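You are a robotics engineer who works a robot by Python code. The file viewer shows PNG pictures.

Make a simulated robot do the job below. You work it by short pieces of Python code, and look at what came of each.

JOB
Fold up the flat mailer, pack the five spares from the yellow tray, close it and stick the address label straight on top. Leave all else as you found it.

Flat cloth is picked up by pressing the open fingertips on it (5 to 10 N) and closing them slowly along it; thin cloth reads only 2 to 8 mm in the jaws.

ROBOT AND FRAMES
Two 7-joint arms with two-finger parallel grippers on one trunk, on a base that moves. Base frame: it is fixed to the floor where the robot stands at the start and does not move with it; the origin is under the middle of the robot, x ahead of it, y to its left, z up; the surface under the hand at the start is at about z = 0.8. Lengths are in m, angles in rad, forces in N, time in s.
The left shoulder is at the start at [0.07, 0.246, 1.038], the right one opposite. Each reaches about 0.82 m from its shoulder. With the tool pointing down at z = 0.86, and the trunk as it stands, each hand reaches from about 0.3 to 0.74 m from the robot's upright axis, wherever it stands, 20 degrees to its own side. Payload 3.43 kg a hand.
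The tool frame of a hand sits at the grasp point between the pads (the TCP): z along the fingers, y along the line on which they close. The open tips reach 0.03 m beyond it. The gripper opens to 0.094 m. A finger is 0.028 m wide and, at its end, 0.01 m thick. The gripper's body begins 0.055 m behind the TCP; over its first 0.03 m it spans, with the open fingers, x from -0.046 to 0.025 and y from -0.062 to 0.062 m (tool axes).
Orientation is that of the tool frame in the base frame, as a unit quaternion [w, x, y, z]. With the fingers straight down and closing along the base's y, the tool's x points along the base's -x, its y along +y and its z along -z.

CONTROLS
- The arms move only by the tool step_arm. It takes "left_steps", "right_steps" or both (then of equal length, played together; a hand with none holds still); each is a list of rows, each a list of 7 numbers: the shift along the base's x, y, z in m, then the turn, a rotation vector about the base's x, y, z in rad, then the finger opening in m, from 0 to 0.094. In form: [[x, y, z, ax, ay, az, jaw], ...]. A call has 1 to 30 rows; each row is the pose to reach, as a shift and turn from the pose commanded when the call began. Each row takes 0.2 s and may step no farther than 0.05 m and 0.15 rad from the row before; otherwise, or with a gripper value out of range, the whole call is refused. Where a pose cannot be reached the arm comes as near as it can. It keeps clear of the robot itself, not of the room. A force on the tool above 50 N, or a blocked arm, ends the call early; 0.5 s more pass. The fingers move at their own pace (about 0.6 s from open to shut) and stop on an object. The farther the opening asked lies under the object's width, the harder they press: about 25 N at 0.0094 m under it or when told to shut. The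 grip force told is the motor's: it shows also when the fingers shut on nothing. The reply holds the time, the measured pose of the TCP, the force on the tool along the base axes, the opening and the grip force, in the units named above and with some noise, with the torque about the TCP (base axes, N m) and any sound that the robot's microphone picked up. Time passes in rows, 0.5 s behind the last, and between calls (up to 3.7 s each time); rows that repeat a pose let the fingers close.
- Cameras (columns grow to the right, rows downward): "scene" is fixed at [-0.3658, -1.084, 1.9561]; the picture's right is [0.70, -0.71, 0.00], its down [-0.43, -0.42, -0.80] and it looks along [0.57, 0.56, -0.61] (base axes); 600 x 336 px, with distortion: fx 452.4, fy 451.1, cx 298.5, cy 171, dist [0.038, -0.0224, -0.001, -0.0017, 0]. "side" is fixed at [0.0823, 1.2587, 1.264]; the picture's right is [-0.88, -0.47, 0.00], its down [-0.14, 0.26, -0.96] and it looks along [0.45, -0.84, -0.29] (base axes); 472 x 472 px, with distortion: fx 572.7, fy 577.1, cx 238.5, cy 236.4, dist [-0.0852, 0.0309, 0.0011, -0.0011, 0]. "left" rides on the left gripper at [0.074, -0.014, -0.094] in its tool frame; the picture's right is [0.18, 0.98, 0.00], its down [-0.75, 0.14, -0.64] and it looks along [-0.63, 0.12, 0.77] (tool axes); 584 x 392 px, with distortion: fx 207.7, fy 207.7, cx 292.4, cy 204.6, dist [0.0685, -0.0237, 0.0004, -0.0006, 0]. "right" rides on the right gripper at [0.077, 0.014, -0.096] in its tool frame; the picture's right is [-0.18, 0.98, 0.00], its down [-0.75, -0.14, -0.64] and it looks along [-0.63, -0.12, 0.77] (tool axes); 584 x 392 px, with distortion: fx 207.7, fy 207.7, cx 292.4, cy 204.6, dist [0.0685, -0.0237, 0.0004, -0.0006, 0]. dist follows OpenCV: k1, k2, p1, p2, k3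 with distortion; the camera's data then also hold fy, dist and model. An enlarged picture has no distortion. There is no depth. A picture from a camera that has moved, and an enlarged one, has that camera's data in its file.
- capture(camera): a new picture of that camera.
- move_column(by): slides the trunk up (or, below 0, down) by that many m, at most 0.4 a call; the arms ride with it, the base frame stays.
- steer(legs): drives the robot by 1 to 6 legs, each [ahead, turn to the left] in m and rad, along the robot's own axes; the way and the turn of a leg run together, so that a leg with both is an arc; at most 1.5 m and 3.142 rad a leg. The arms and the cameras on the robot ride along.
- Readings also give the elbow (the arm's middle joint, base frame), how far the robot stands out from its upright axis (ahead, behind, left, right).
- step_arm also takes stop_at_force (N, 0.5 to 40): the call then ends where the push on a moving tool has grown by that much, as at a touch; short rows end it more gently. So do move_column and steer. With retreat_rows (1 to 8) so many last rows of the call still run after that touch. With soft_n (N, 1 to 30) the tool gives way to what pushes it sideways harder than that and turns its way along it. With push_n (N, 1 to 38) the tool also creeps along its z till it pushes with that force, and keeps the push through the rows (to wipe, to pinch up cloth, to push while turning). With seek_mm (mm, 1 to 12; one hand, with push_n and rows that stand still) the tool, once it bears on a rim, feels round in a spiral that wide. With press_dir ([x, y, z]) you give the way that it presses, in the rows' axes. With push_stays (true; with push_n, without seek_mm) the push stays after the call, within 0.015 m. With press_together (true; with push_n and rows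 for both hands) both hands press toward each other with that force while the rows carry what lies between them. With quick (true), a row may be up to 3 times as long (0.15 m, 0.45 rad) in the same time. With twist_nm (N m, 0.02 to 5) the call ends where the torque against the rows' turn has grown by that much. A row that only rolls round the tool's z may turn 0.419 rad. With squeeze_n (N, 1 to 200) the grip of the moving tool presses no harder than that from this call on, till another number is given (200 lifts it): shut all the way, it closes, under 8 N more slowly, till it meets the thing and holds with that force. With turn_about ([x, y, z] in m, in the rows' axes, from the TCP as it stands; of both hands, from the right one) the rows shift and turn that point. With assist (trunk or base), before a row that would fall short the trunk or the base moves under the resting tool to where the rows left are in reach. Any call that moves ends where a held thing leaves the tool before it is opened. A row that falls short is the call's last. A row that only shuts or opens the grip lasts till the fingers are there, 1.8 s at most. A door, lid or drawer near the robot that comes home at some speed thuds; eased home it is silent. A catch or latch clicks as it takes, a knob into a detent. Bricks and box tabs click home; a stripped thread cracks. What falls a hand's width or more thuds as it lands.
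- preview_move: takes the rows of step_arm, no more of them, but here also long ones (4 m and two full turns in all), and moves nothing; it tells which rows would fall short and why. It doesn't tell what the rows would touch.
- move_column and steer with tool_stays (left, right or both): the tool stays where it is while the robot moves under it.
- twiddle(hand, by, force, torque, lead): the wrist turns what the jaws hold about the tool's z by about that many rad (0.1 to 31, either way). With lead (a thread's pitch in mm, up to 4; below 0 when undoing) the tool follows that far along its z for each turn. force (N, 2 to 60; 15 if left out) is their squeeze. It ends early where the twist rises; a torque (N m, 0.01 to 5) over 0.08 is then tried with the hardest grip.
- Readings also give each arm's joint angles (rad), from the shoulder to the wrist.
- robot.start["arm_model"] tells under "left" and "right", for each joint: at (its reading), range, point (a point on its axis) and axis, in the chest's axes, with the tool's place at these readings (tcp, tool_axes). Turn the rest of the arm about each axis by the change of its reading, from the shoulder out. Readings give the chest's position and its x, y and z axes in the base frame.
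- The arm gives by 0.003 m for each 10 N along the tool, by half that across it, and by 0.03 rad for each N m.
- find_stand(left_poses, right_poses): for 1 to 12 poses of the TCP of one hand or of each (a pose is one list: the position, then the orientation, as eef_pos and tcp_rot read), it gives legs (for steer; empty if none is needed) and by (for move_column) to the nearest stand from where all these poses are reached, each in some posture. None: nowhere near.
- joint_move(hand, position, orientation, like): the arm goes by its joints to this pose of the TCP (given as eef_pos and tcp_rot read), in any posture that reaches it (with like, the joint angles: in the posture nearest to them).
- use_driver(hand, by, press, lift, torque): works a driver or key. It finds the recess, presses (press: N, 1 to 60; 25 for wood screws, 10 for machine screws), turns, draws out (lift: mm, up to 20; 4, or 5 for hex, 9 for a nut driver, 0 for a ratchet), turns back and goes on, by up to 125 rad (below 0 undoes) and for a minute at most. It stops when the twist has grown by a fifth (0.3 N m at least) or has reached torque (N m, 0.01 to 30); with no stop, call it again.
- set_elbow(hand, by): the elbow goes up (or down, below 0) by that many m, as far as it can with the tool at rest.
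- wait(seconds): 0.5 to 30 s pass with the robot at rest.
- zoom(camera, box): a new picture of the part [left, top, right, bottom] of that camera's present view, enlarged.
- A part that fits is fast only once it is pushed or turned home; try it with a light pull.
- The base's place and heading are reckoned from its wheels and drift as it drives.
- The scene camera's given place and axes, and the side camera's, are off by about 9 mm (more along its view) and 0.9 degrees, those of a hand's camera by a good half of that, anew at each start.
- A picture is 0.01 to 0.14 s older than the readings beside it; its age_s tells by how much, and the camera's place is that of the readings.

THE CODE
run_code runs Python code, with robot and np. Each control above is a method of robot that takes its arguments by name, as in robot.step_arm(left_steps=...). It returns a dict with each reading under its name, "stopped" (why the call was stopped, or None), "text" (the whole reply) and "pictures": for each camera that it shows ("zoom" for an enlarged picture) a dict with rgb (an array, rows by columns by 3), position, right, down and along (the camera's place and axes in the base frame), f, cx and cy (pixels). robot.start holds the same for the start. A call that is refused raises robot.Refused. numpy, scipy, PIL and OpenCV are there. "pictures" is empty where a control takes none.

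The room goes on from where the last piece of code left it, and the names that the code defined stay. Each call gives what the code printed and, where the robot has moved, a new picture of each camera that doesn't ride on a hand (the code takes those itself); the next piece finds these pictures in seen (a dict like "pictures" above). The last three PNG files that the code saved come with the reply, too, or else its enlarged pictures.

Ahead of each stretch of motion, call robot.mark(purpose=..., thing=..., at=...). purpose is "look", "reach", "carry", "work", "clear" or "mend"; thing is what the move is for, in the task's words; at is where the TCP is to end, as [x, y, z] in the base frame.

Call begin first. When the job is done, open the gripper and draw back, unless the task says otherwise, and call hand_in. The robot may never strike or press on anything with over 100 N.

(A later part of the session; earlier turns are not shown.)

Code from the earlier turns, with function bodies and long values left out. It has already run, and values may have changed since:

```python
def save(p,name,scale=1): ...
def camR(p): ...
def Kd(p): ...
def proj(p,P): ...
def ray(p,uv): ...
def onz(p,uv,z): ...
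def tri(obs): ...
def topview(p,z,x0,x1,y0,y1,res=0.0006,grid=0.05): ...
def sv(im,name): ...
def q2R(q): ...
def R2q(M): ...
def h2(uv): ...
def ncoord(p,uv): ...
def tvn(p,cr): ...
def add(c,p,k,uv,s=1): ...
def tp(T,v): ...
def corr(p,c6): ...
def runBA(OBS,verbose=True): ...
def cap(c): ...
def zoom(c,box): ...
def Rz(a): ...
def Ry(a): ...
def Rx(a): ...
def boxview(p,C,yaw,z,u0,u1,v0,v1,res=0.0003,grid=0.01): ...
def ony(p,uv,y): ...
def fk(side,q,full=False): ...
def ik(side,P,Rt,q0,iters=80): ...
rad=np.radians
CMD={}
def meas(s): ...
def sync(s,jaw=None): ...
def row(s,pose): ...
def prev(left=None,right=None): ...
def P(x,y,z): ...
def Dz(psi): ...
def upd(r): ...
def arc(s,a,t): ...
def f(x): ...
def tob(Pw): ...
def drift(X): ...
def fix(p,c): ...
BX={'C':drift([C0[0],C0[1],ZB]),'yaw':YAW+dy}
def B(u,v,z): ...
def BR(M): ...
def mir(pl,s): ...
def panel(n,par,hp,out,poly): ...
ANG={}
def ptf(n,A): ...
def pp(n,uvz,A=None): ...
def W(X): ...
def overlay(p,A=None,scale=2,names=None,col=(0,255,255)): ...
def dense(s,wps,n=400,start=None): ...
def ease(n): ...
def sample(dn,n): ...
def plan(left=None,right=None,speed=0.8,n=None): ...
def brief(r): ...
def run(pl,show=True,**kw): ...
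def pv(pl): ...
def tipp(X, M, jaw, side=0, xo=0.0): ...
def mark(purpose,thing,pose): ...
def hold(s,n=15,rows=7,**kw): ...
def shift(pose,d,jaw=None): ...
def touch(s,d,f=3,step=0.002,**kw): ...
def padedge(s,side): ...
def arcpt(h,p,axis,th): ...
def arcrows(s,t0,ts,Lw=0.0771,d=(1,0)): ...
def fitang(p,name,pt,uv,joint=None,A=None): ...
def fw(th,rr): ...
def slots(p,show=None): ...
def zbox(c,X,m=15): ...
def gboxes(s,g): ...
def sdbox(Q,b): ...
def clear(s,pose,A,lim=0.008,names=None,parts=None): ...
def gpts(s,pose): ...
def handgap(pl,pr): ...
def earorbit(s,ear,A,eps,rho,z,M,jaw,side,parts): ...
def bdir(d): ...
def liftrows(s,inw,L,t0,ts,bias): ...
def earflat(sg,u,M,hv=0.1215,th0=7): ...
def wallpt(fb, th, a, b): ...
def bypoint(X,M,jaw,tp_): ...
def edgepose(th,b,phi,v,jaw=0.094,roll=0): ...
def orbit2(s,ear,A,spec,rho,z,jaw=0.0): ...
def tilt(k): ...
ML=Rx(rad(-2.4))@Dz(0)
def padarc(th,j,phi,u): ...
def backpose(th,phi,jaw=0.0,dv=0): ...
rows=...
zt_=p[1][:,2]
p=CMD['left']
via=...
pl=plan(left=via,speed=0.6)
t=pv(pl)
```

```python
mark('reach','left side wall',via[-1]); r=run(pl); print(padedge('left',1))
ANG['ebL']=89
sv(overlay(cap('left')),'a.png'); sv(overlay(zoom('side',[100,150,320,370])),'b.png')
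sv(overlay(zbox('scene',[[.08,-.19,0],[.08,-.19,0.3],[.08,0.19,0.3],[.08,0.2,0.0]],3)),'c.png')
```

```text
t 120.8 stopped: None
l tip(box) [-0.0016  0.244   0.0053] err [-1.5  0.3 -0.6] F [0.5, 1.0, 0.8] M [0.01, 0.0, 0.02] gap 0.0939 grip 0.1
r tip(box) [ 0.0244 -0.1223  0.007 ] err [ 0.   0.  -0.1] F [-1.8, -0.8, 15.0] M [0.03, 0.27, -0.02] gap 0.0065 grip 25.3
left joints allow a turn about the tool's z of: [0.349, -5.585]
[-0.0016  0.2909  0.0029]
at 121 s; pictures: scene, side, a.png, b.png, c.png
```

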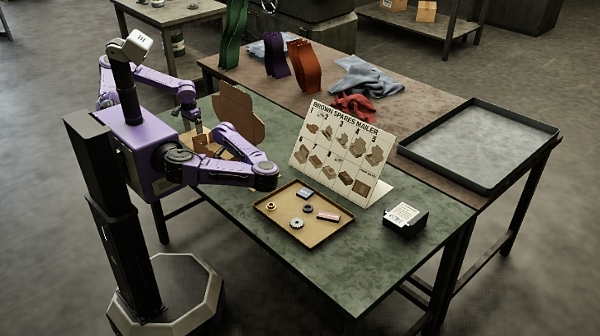

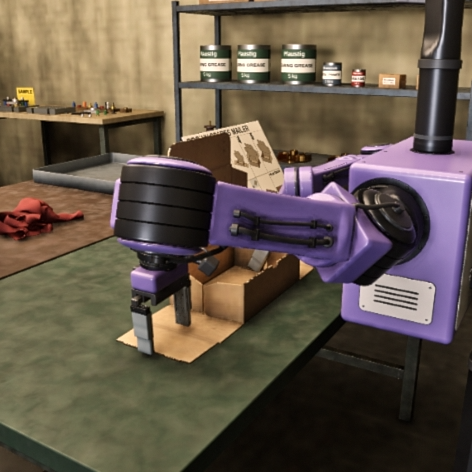

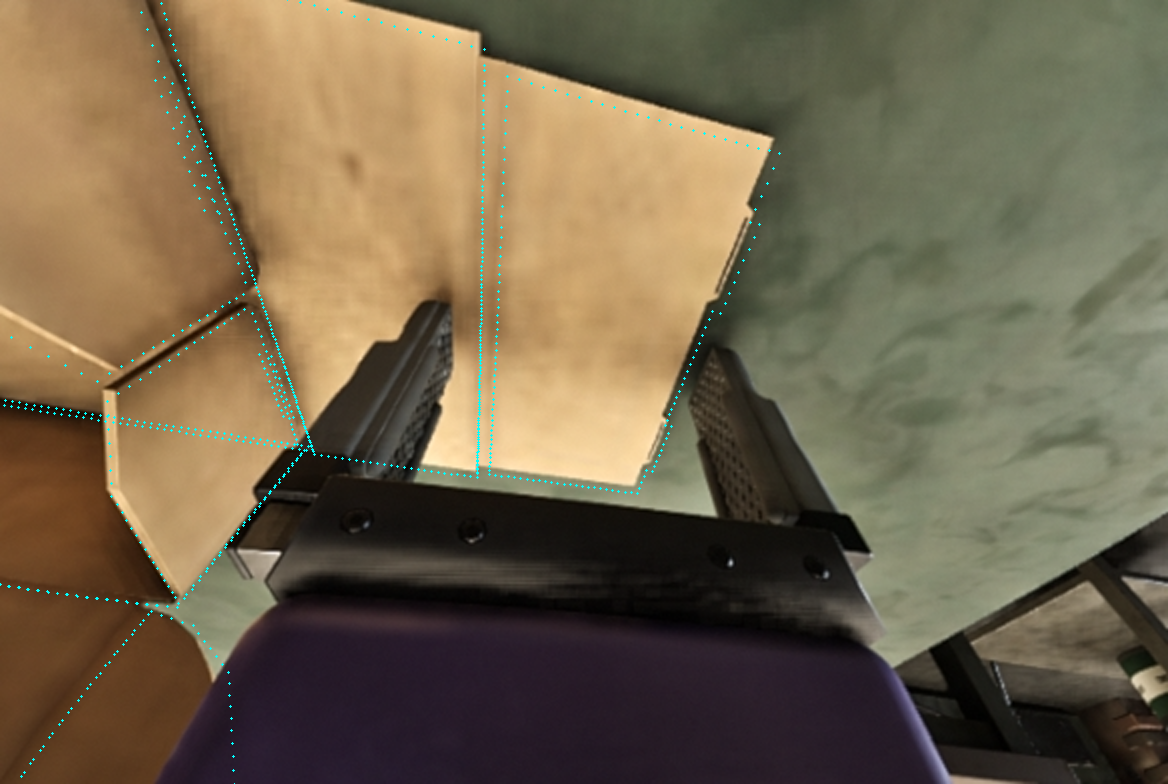

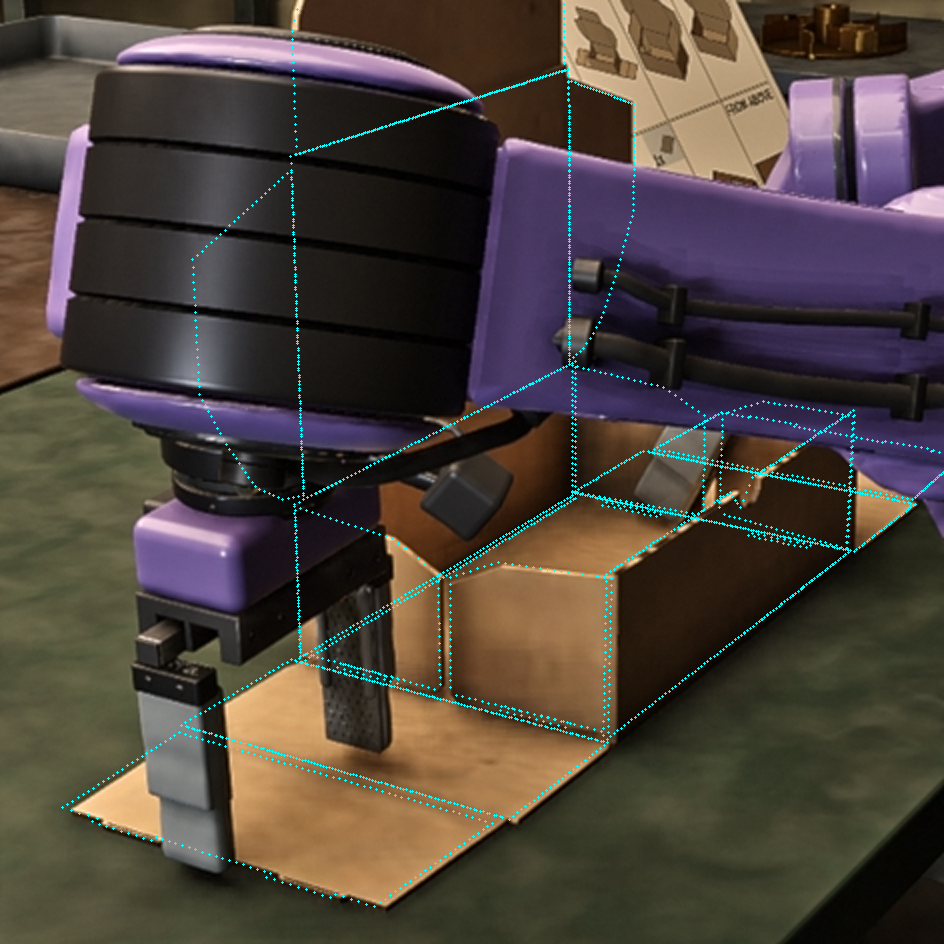

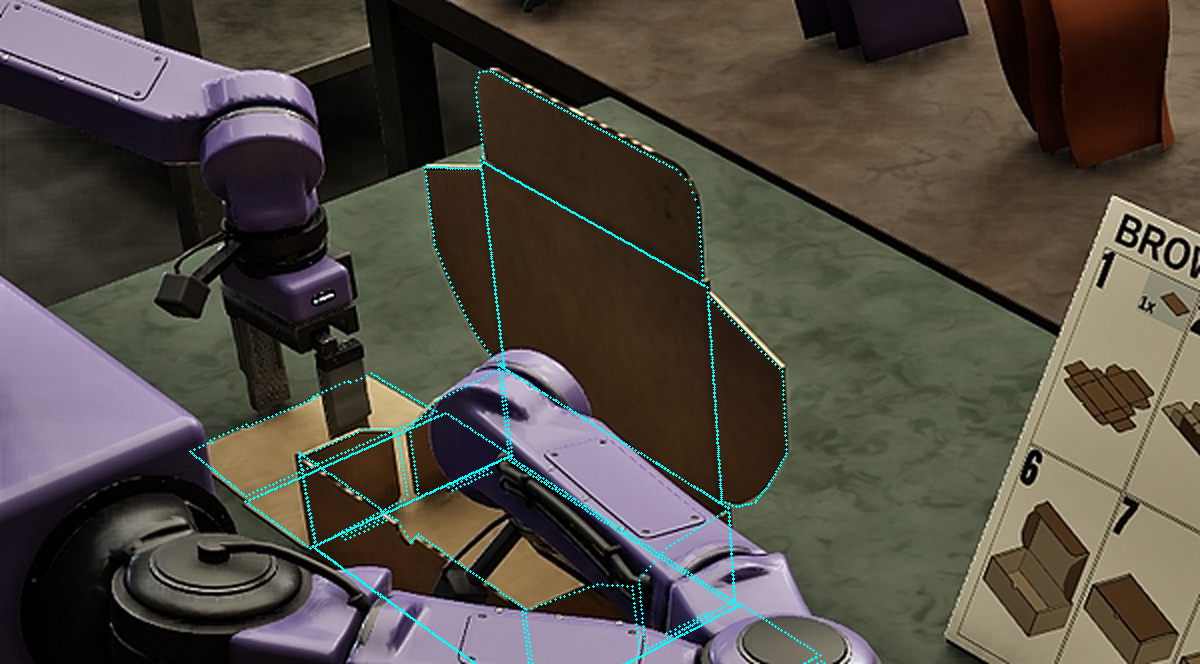

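```python
BX['C']=B(-0.001,0,0); BX['yaw']+=rad(0.3)
r=touch('left',(0,-0.003,-0.009),f=4,step=0.002); print(padedge('left',1),padedge('left',-1))
mark('work','fold up the left side wall',tipp((0,0.265,0.05),ML,0.094,1))
e=padedge('left',1); d=0.2845-e[1]-0.0012
r=run({'left':[shift(CMD['left'],(0,d*k,-0.0002)) for k in (0.5,0.85,1,1)]}); print(padedge('left',1))
F=r['left_mean force'] if 'left_mean force' in r else r['left_contact_force']; print(F)
if F[1]-0.5*F[2]>3.5:
    r=run({'left':liftrows('left',(0,-1),0.079,0,(2,5,9,14,20,26,32,37,40),0.002)}); print(padedge('left',1))
    sv(overlay(cap('left'),dict(ANG,strL=20,inL=20)),'a.png'); sv(overlay(zoom('side',[100,250,240,370]),dict(ANG,strL=20,inL=20)),'b.png')
```

```text
t 122.4 stopped: stopped in row 5 (left hand): the force on the tool changed by as much as was asked; the commanded pose now lies on the row's line, as far along as the tool got
l tip(box) [0.0024 0.2424 0.0008] err [0. 0. 0.] F [-0.1, 0.3, 1.1] M [0.04, -0.08, -0.05] gap 0.0933 grip 0.1
r tip(box) [ 0.0249 -0.1224  0.007 ] err [ 0.1  0.  -0.1] F [-1.6, -1.4, 15.1] M [0.03, 0.16, -0.05] gap 0.0065 grip 25.0
left joints allow a turn about the tool's z of: [0.349, -5.585]
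stopped in row 5 (left hand): the force on the tool changed by as much as was asked; the commanded pose now lies on the row's line, as far along as the tool got
[ 0.0027  0.289  -0.0015] [0.0021 0.1959 0.0032]
t 123.4 stopped: None
l tip(box) [ 0.0014  0.2368 -0.0008] err [-1.  -0.2 -1.4] F [-0.1, 5.7, 2.9] M [0.28, -0.07, -0.02] gap 0.0939 grip 1.1
r tip(box) [ 0.0249 -0.1223  0.007 ] err [ 0.1  0.1 -0.1] F [-2.0, -3.0, 15.8] M [0.04, 0.17, 0.01] gap 0.0065 grip 24.8
left joints allow a turn about the tool's z of: [0.349, -5.585]
[ 0.0015  0.2837 -0.0027]
[-0.1, 5.7, 2.9]
t 125.6 stopped: None
l tip(box) [0.0018 0.2191 0.0499] err [-0.3  1.5 -1.8] F [-0.4, 7.0, 4.0] M [0.35, 0.0, 0.08] gap 0.0939 grip 0.2
r tip(box) [ 0.025  -0.1225  0.0071] err [ 0.1 -0.1 -0.1] F [-1.1, -4.2, 14.3] M [0.01, 0.29, 0.02] gap 0.0065 grip 25.2
left joints allow a turn about the tool's z of: [0.349, -5.585]
[0.0019 0.2661 0.0482]
at 126 s; pictures: scene, side, a.png, b.png
```

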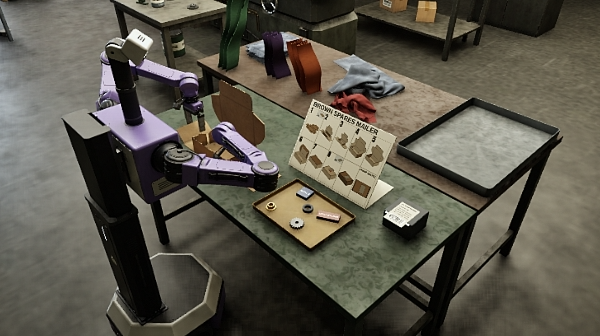

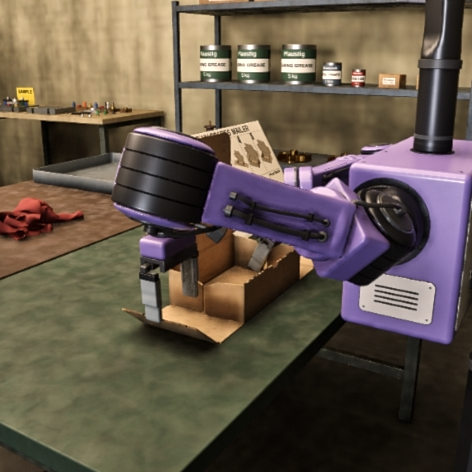

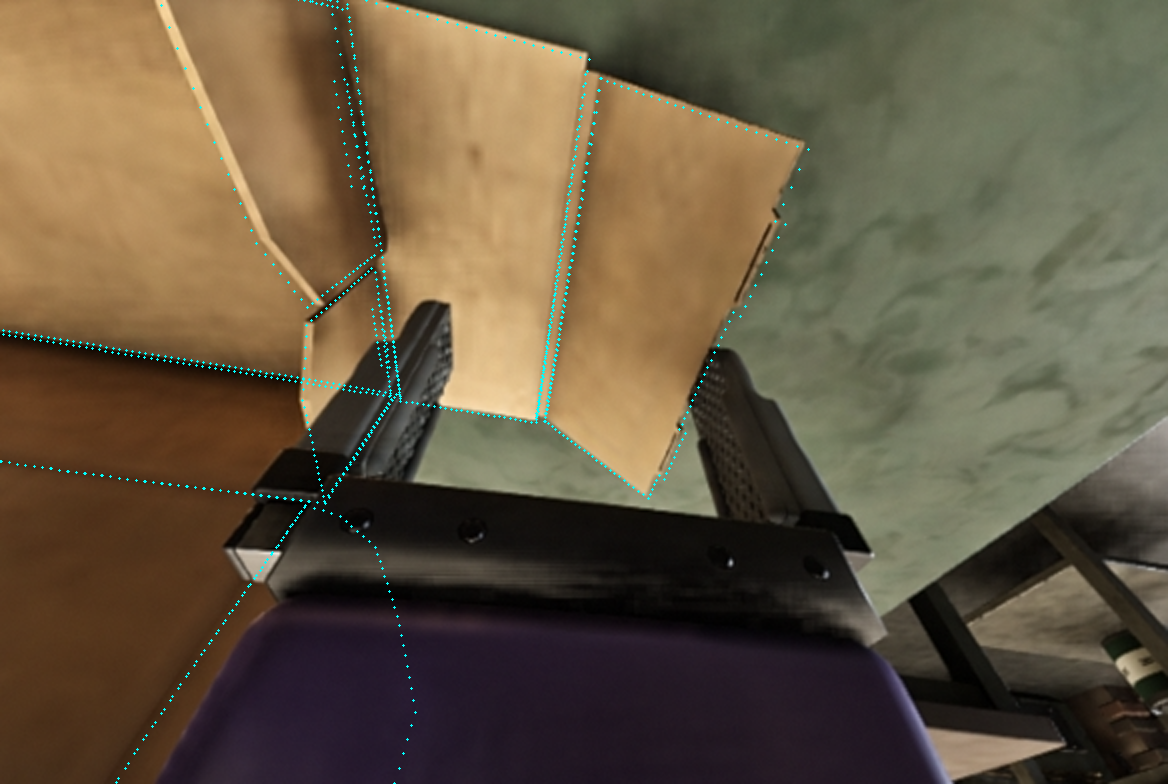

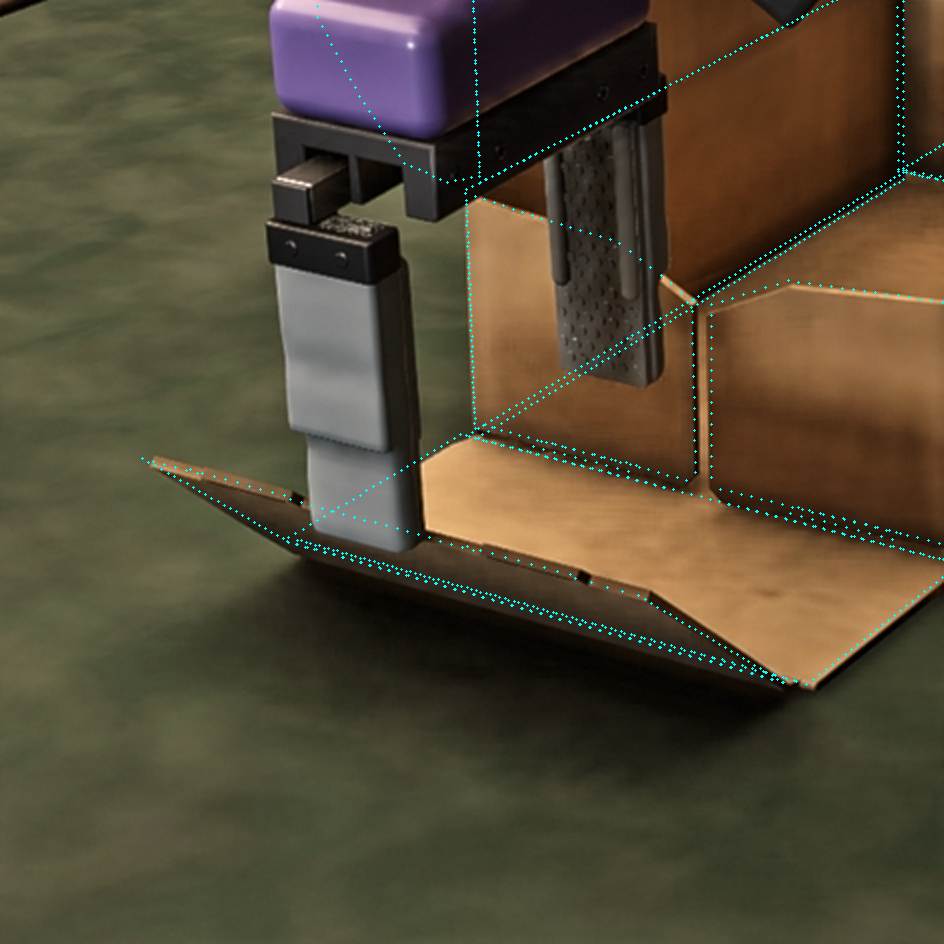

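```python
rows=liftrows('left',(0,-1),0.080,40,(45,51,56,57),0.001)
st=CMD['left']; CMD['left']=rows[-1]
via=[shift(rows[-1],(0,0.012,0.001)),tipp((0,0.262,0.058),Dz(0),0.04),tipp((0,0.298,0.042),Dz(0),0.0),tipp((0,0.300,0.022),Dz(0),0.0)]
pl=plan(left=via,speed=0.5); CMD['left']=st
pl['left']=rows+pl['left']; t=pv(pl); print(len(pl['left']),t)
if t.startswith('every'):
    mark('work','fold up the left side wall',via[-1]); r=run(pl)
    A=dict(ANG,strL=7,inL=7)
    sv(overlay(cap('left'),A),'a.png'); sv(overlay(zoom('side',[100,270,220,370]),A),'b.png')
```

```text
12 every row is in reach
t 128.4 stopped: None
l tip(box) [-0.0004  0.2999  0.0202] err [-0.2 -0.2 -1.8] F [0.1, -0.7, -0.3] M [0.04, 0.01, -0.03] gap 0.0000 grip 19.7
r tip(box) [ 0.025  -0.1226  0.0071] err [ 0.1 -0.2 -0.1] F [-2.1, -2.2, 15.0] M [0.08, 0.3, 0.09] gap 0.0065 grip 24.8
left joints allow a turn about the tool's z of: [0.175, -5.76]
at 128 s; pictures: scene, side, a.png, b.png
```

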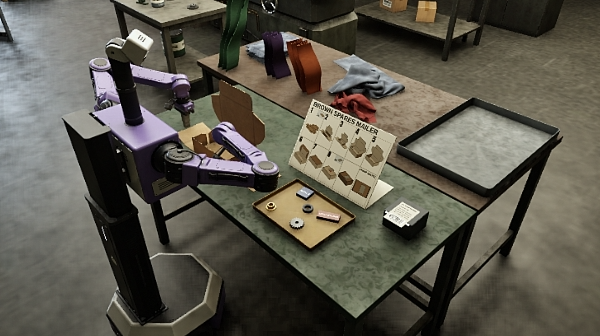

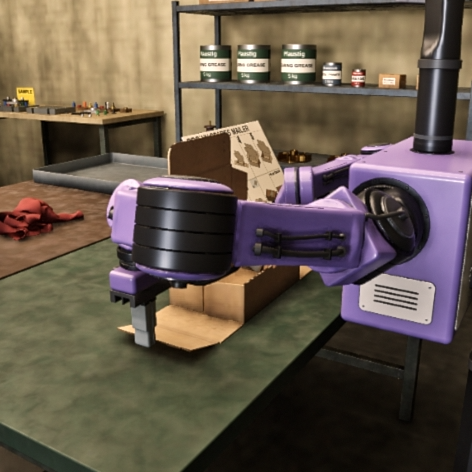

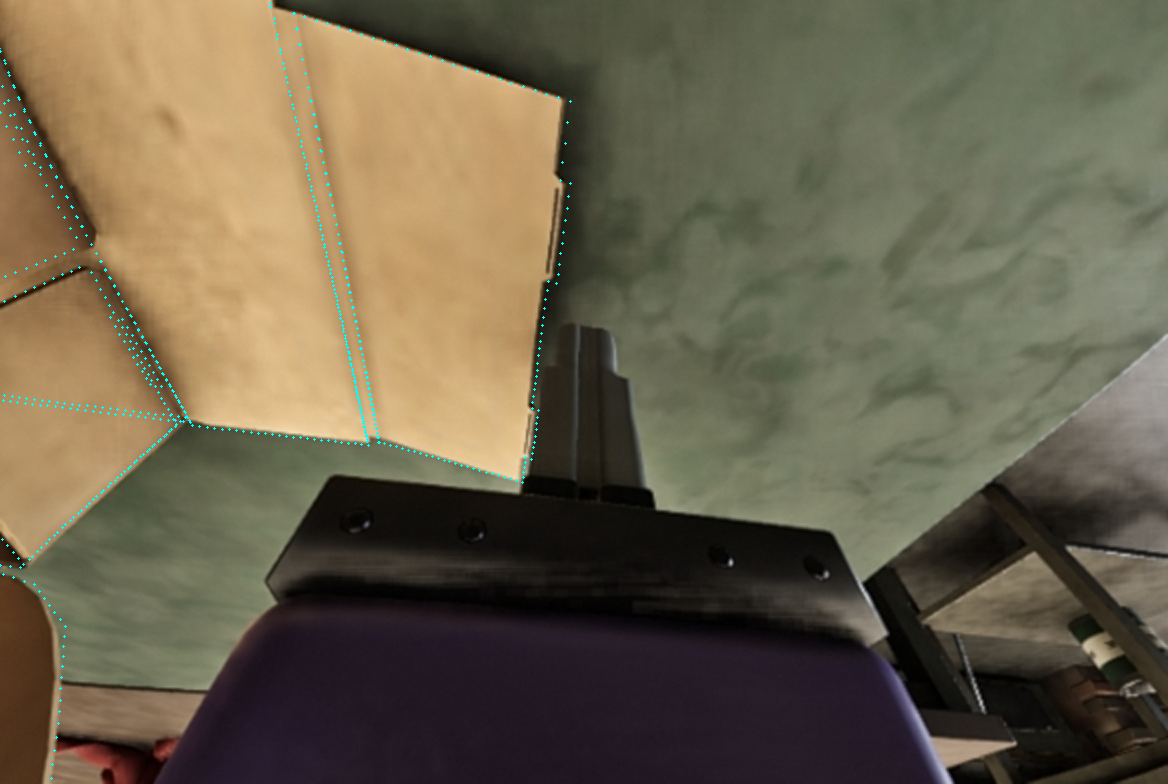

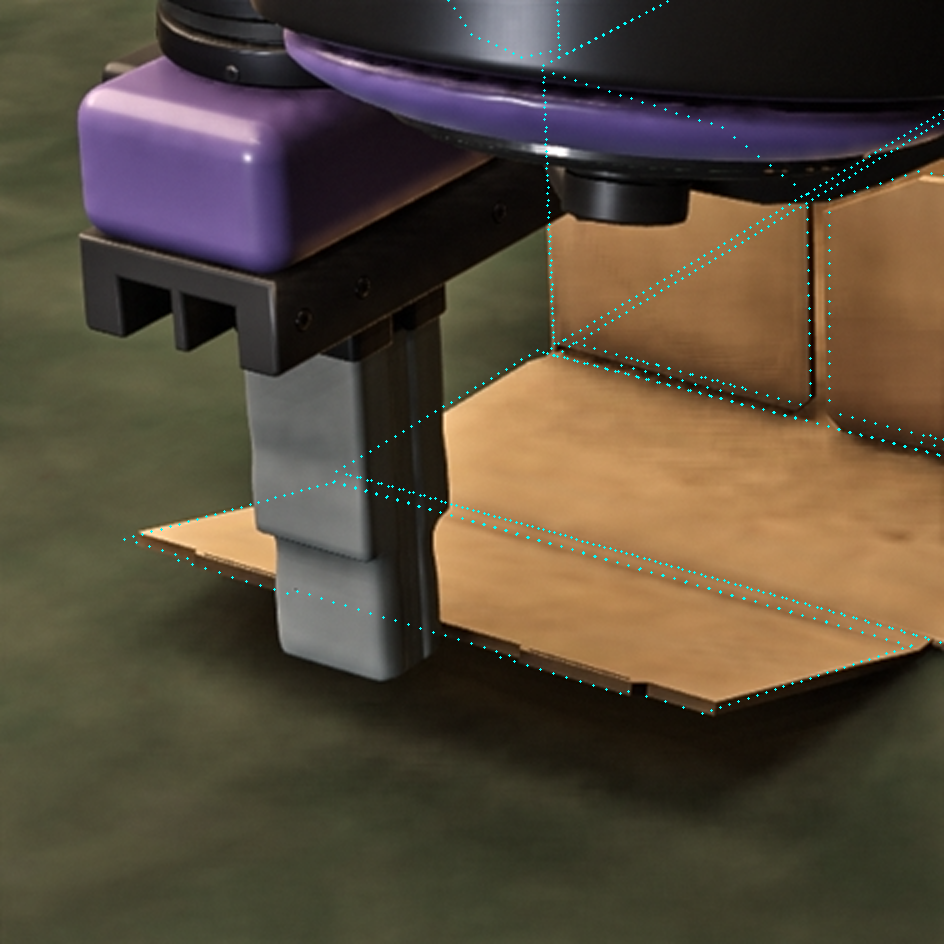

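```python
def chain(be,ga):
    e=lambda a:np.array([np.cos(rad(a)),np.sin(rad(a))])
    P1=np.array([0.1245,-0.0015])+0.078*e(be); P2=P1+0.006*e(be+ga/2); t=e(be+ga); return P1,P2,t,np.array([t[1],-t[0]])
def sidepush(sg,be,ga,ov=0.014,jaw=0.0,u=0.0):
    P1,P2,t,n=chain(be,ga); E=P2+0.076*t+0.0015*n
    c=E-np.array([0,ov]) if be+ga<90 else E-ov*t
    return tipp((u,sg*(c[0]+0.010+jaw/2),c[1]),Dz(0),jaw)
path=[(2,28),(8,36),(18,40),(30,42),(45,42),(60,42),(72,43)]
wp=[tipp((0,0.2965,0.008),Dz(0),0),sidepush(1,0,16)]+[sidepush(1,b,g) for b,g in path]
for (b,g),p in zip(path,wp[2:]): print(b,g,clear('left',p,dict(ANG,outL=b,strL=g/2,inL=g/2),lim=0.004))
pl=plan(left=wp,speed=0.3); t=pv(pl); print(len(pl['left']),t)
if t.startswith('every'):
    mark('work','fold up the left side wall',wp[-1]); r=run(pl)
    ANG.update(outL=72,strL=21.5,inL=21.5)
    sv(overlay(cap('left')),'a.png'); sv(overlay(zoom('side',[120,200,290,370])),'b.png'); sv(overlay(zbox('scene',[[-.09,-.05,0],[.08,0,0.25],[.08,0.19,0.25],[-.09,0.2,0.0]],3)),'c.png')
```

```text
2 28 [('inL', 'tipm', -1.3)]
8 36 [('inL', 'tipm', -1.0)]
18 40 [('inL', 'tipm', -0.7)]
30 42 [('inL', 'tipm', -0.6)]
45 42 [('inL', 'tipm', -0.5)]
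60 42 [('inL', 'tipm', -0.1)]
72 43 [('inL', 'tipm', 0.2)]
18 every row is in reach
t 132.3 stopped: None
l tip(box) [-0.0001  0.1337  0.1354] err [ 0.1  0.3 -0.1] F [-0.3, 1.0, 1.0] M [0.0, 0.0, 0.01] gap 0.0000 grip 19.0
r tip(box) [ 0.025  -0.1225  0.0071] err [ 0.1 -0.1 -0.1] F [0.6, 0.2, 14.6] M [0.03, 0.24, 0.02] gap 0.0065 grip 25.1
left joints allow a turn about the tool's z of: [0.349, -5.934]
at 132 s; pictures: scene, side, a.png, b.png, c.png
```

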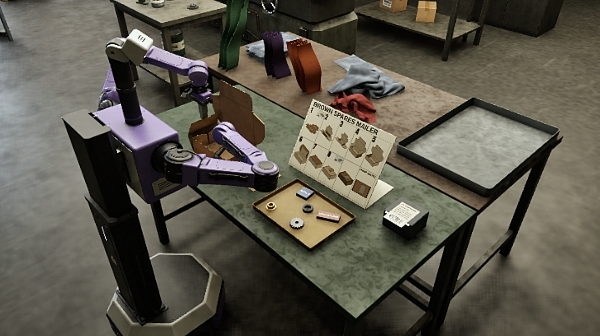

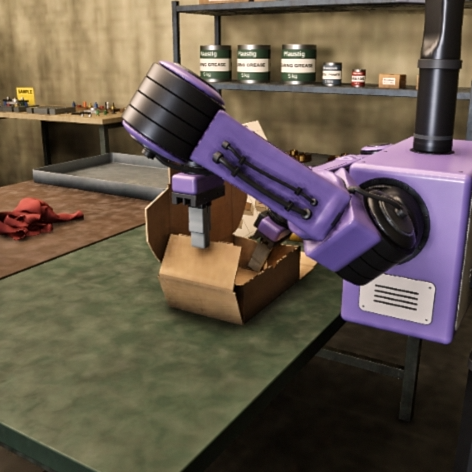

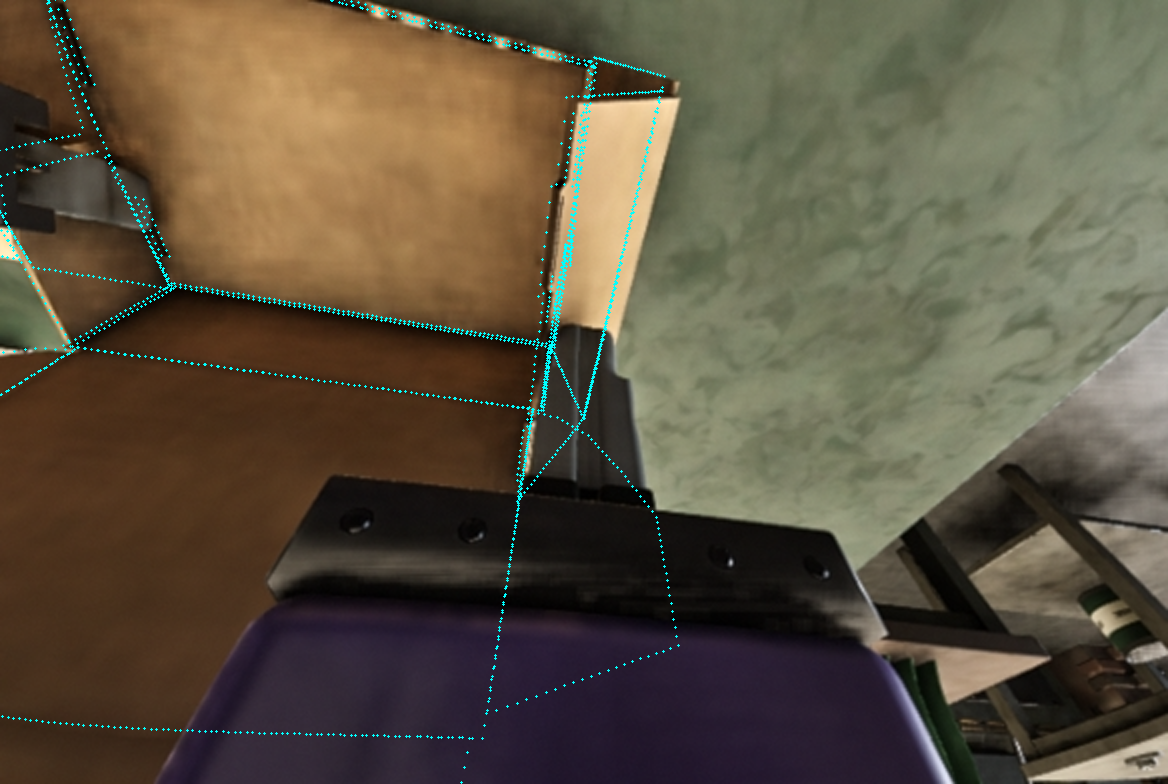

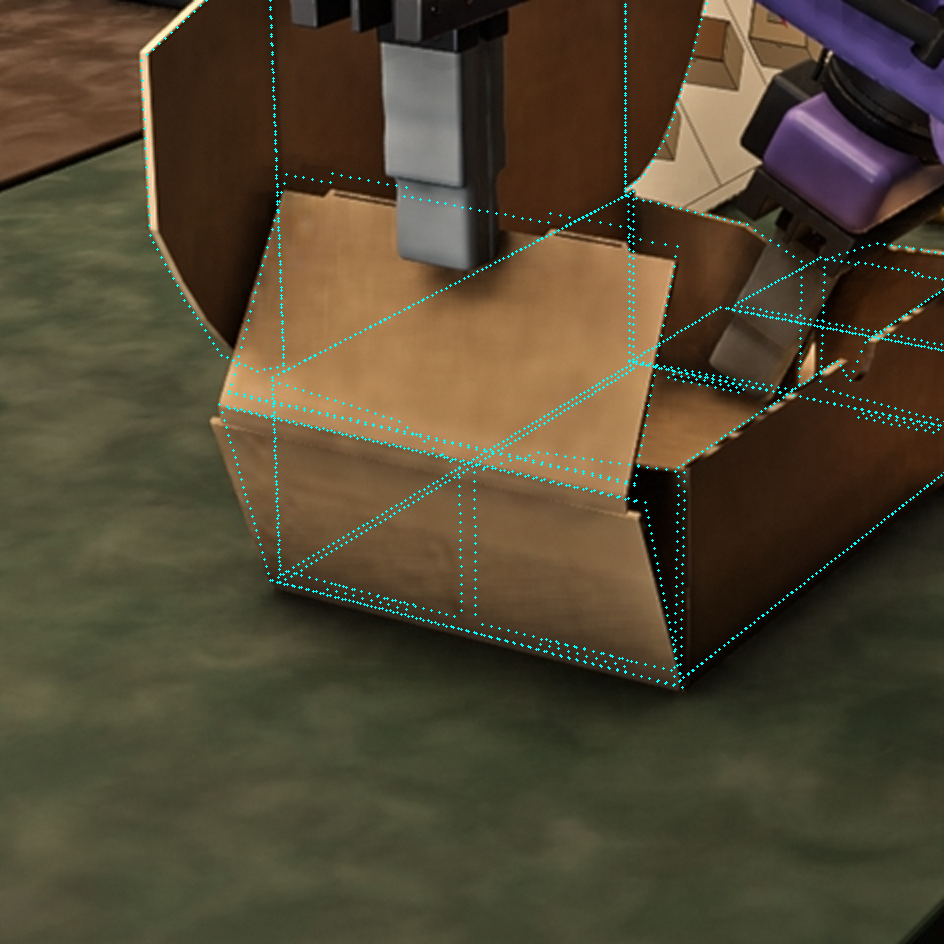

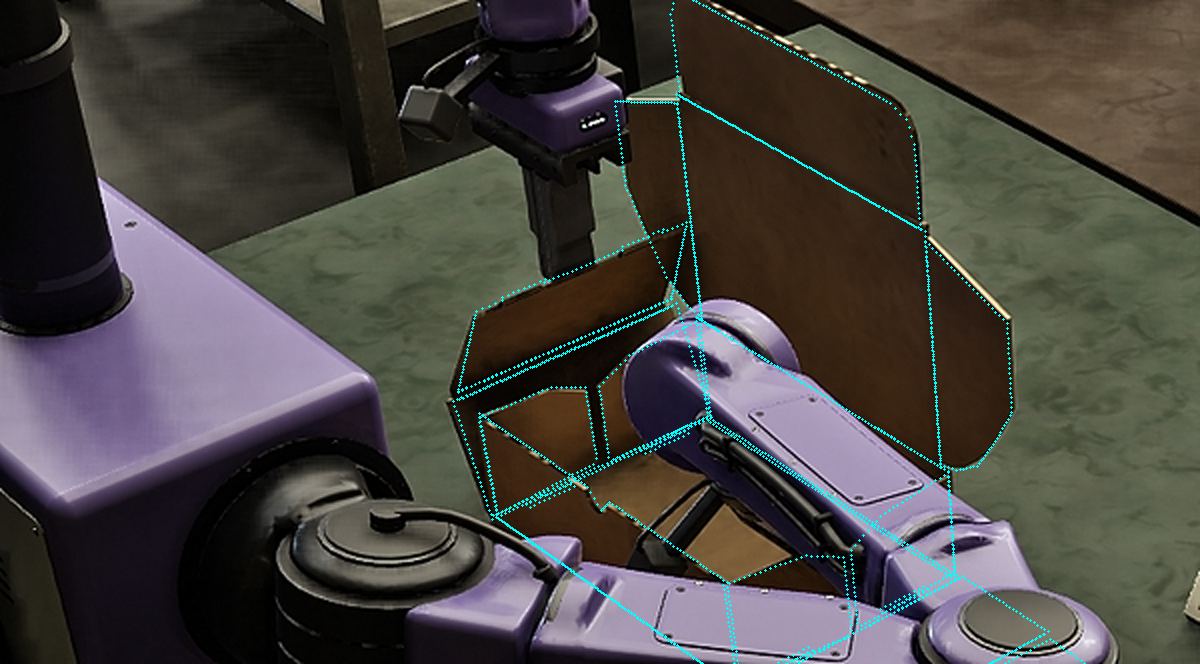

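```python
wp=[sidepush(1,b,g,ov=o) for b,g,o in ((80,48,0.014),(88,56,0.014),(90,67,0.014),(90,80,0.014))]
pl=plan(left=wp,speed=0.25); pl['left']+=[wp[-1]]*2
print(len(pl['left']),handgap(wp[-1],CMD['right']))
mark('work','fold over the left inner wall',wp[-1]); r=run(pl)
ANG.update(outL=90,strL=40,inL=40)
sv(overlay(cap('left')),'a.png'); sv(overlay(zoom('side',[140,220,290,350])),'b.png'); sv(overlay(zbox('scene',[[-.09,-.05,0],[.08,0,0.2],[.08,0.19,0.2],[-.09,0.2,0.0]],3)),'c.png')
```

```text
11 (92.7, 'Rhouse', 'Lhouse')
t 134.6 stopped: None
l tip(box) [0.0006 0.0682 0.093 ] err [ 0.7 -1.6 -0.3] F [0.2, -0.4, 2.3] M [-0.03, -0.01, 0.0] gap 0.0000 grip 20.2
r tip(box) [ 0.025  -0.1225  0.0071] err [ 0.1 -0.1 -0.1] F [0.2, 1.3, 16.0] M [0.02, 0.26, -0.03] gap 0.0065 grip 25.2
left_mean force: [0.23, -0.59, 1.58]
right_mean force: [0.23, 0.98, 15.13]
left joints allow a turn about the tool's z of: [0.698, -5.76]
at 135 s; pictures: scene, side, a.png, b.png, c.png
```

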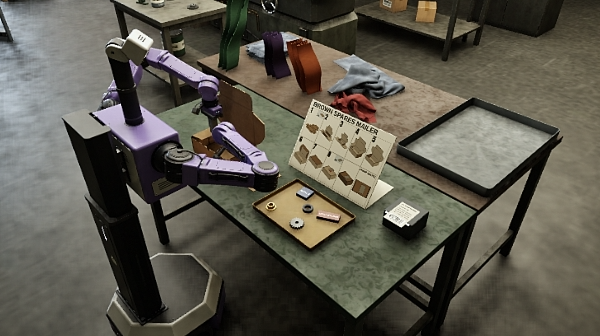

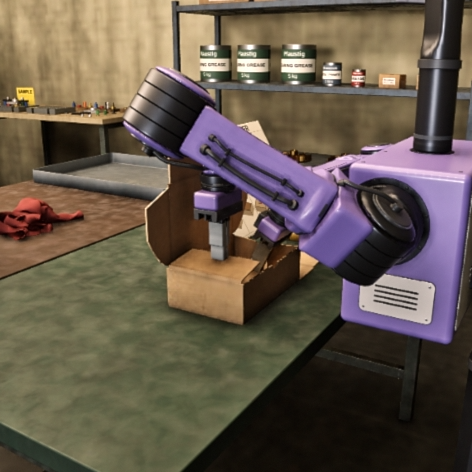

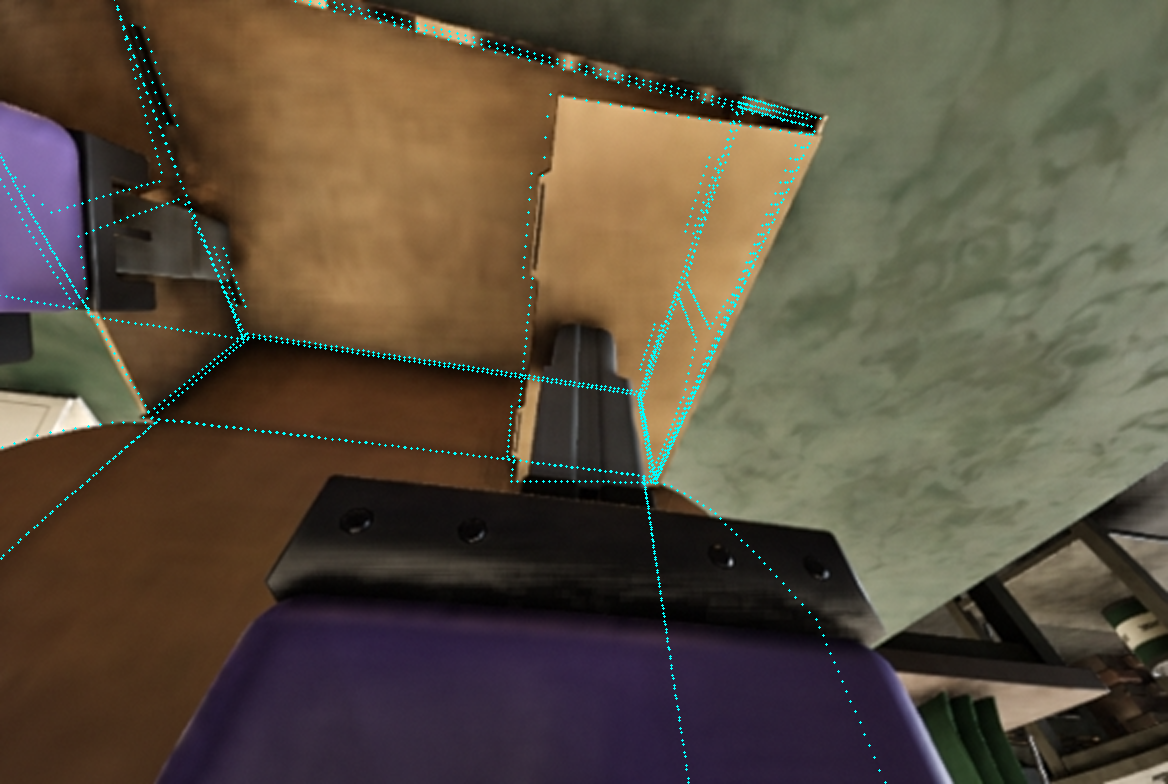

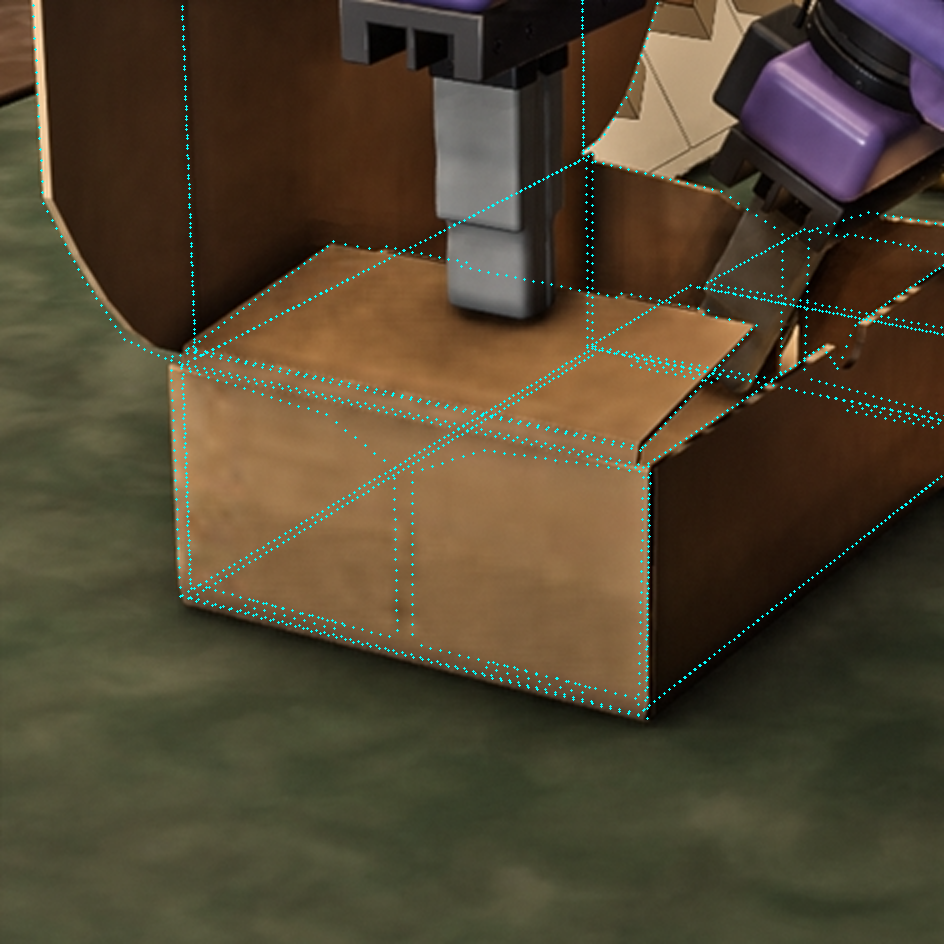

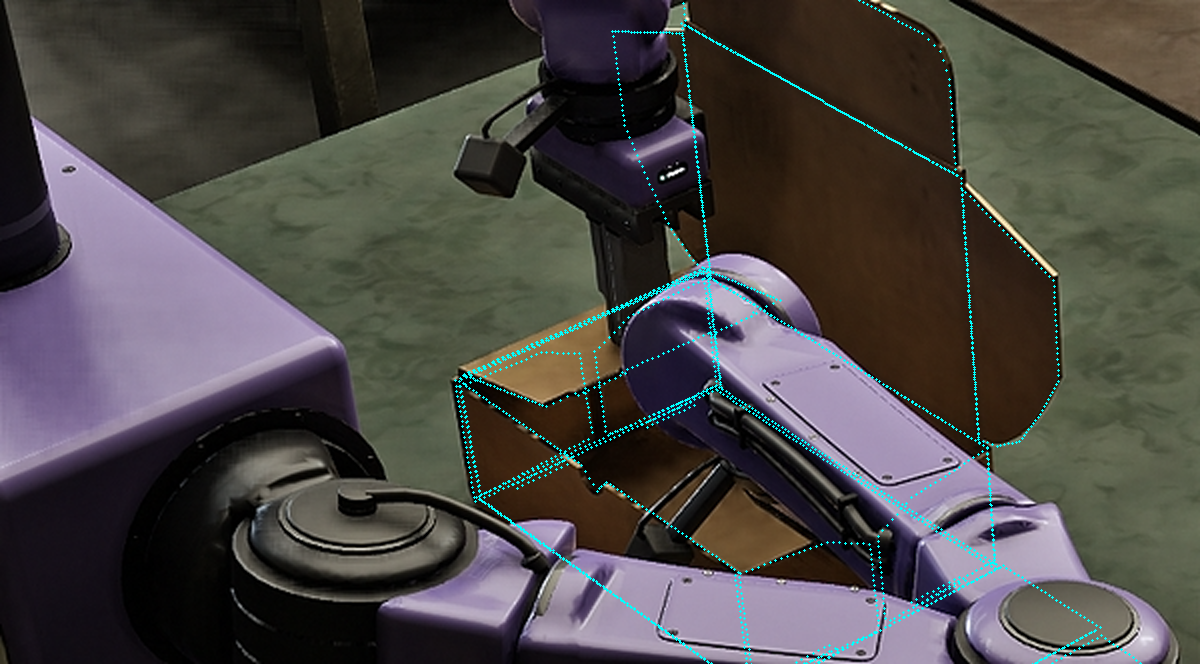

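```python
def straddle(sg,ga,vo,d=0.054,u=0.0,dz=0):
    P1,P2,t,n=chain(90,ga); c=P2+d*t+0.0015*n
    return tipp((u,sg*(c[0]+vo)/2,c[1]+dz),Dz(0),vo-c[0])
def spread(sg,v0,z0,g1,n=7):
    out=[]
    for i in range(1,n+2):
        ga_=g1*min(i,n)/n; gj=g1*max(0,i-1)/n
        q=tipp((0,sg*(v0+ga_/2),z0-0.004*min(i,n)/n),Dz(0),0); out.append((q[0],q[1],max(gj,0.0) if gj>0 else 0.0))
    return out
rows=spread(1,0.0698,0.0925,0.072)
mark('work','fold over the left inner wall',straddle(1,178,0.1285))
r=run({'left':rows}); print(padedge('left',1),padedge('left',-1))
sv(overlay(cap('left'),dict(ANG,strL=42,inL=42)),'a.png')
wp=[straddle(1,g,vo) for g,vo in ((92,0.141),(100,0.139),(110,0.136),(122,0.133),(134,0.1315),(146,0.131),(156,0.1305))]
for (g,p) in zip((92,100,110,122,134,146,156),wp): print(g,round(p[2],4),clear('left',p,dict(ANG,strL=g/2,inL=g/2),lim=0.003))
```

```text
t 136.4 stopped: None
l tip(box) [-0.0026  0.1033  0.0869] err [-2.4 -2.4 -1.6] F [-1.0, -0.5, 1.1] M [-0.08, 0.03, -0.02] gap 0.0714 grip 0.0
r tip(box) [ 0.025  -0.1226  0.0071] err [ 0.1 -0.2 -0.1] F [1.7, 1.5, 15.1] M [0.05, 0.23, -0.02] gap 0.0065 grip 25.2
left joints allow a turn about the tool's z of: [0.524, -5.411]
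[-0.0025  0.139   0.0868] [-0.0028  0.0676  0.087 ]
92 0.0748 [('inL', 'tipm', 0.1)]
100 0.0725 [('inL', 'tipm', 0.3)]
110 0.0677 [('inL', 'tipm', 0.6)]
122 0.0603 [('inL', 'tipm', 0.8)]
134 0.0524 [('inL', 'tipm', 1.0)]
146 0.0437 [('efL', 'tipp', 2.9), ('inL', 'tipm', 1.1)]
156 0.0352 [('efL', 'tipp', 2.4), ('efL', 'finp', 2.4), ('inL', 'tipm', 1.2)]
at 136 s; pictures: scene, side, a.png
```

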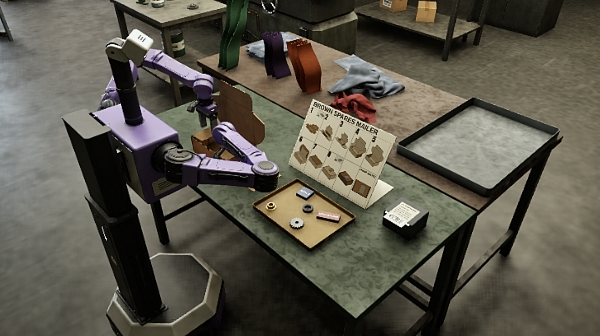

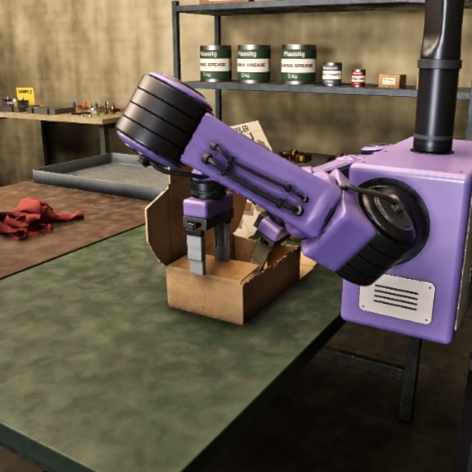

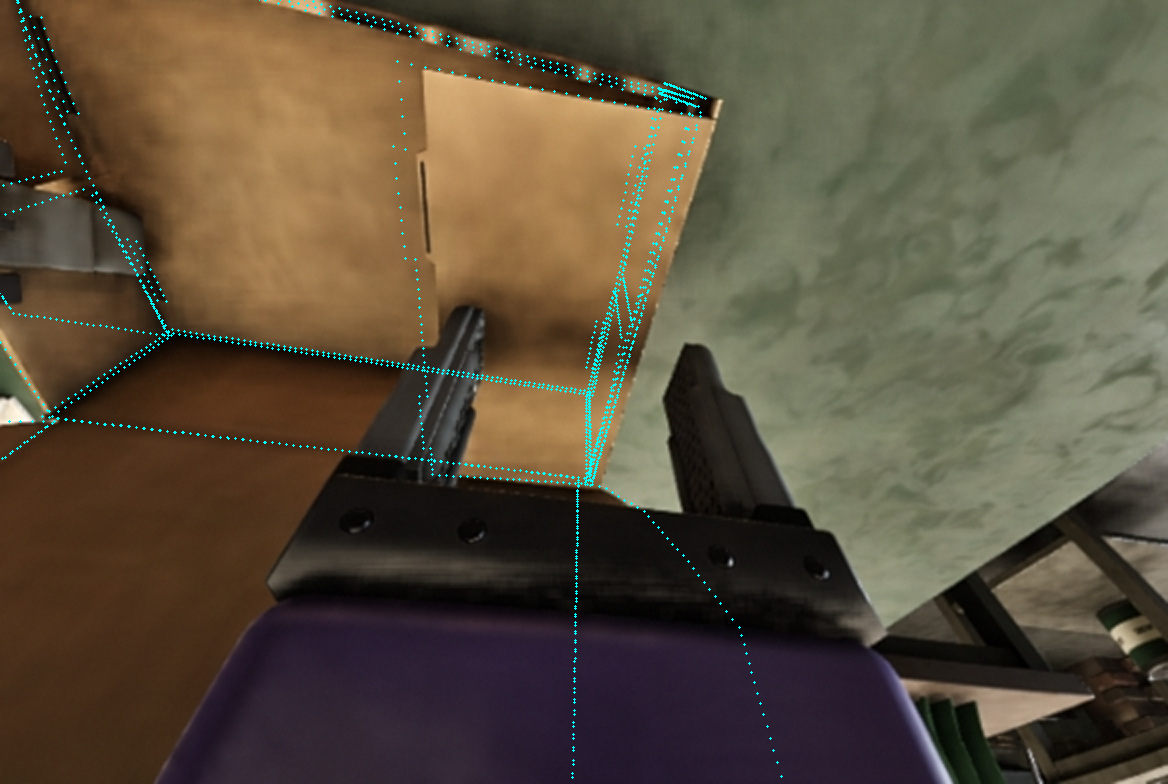

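```python
pl=plan(left=wp,speed=0.17); pl['left']+=[wp[-1]]*2; print(len(pl['left']))
r=run(pl); print(padedge('left',1),padedge('left',-1))
ANG.update(strL=78,inL=78)
sv(overlay(cap('left')),'a.png'); sv(overlay(zoom('side',[140,220,290,350])),'b.png'); sv(overlay(cap('right')),'c.png')
```

```text
12
t 138.9 stopped: None
l tip(box) [-0.0006  0.1113  0.0274] err [-0.6 -1.6 -1.6] F [0.1, -1.1, 2.1] M [-0.05, 0.0, -0.01] gap 0.0358 grip 0.0
r tip(box) [ 0.025  -0.1228  0.0071] err [ 0.1 -0.4 -0.1] F [1.0, -2.9, 15.2] M [-0.01, 0.27, 0.05] gap 0.0065 grip 24.9
left_mean force: [-0.13, -1.39, 1.71]
right_mean force: [-0.17, -2.42, 16.1]
left joints allow a turn about the tool's z of: [0.698, -5.236]
[-0.0006  0.1292  0.0274] [-0.0007  0.0934  0.0274]
at 139 s; pictures: scene, side, a.png, b.png, c.png
```

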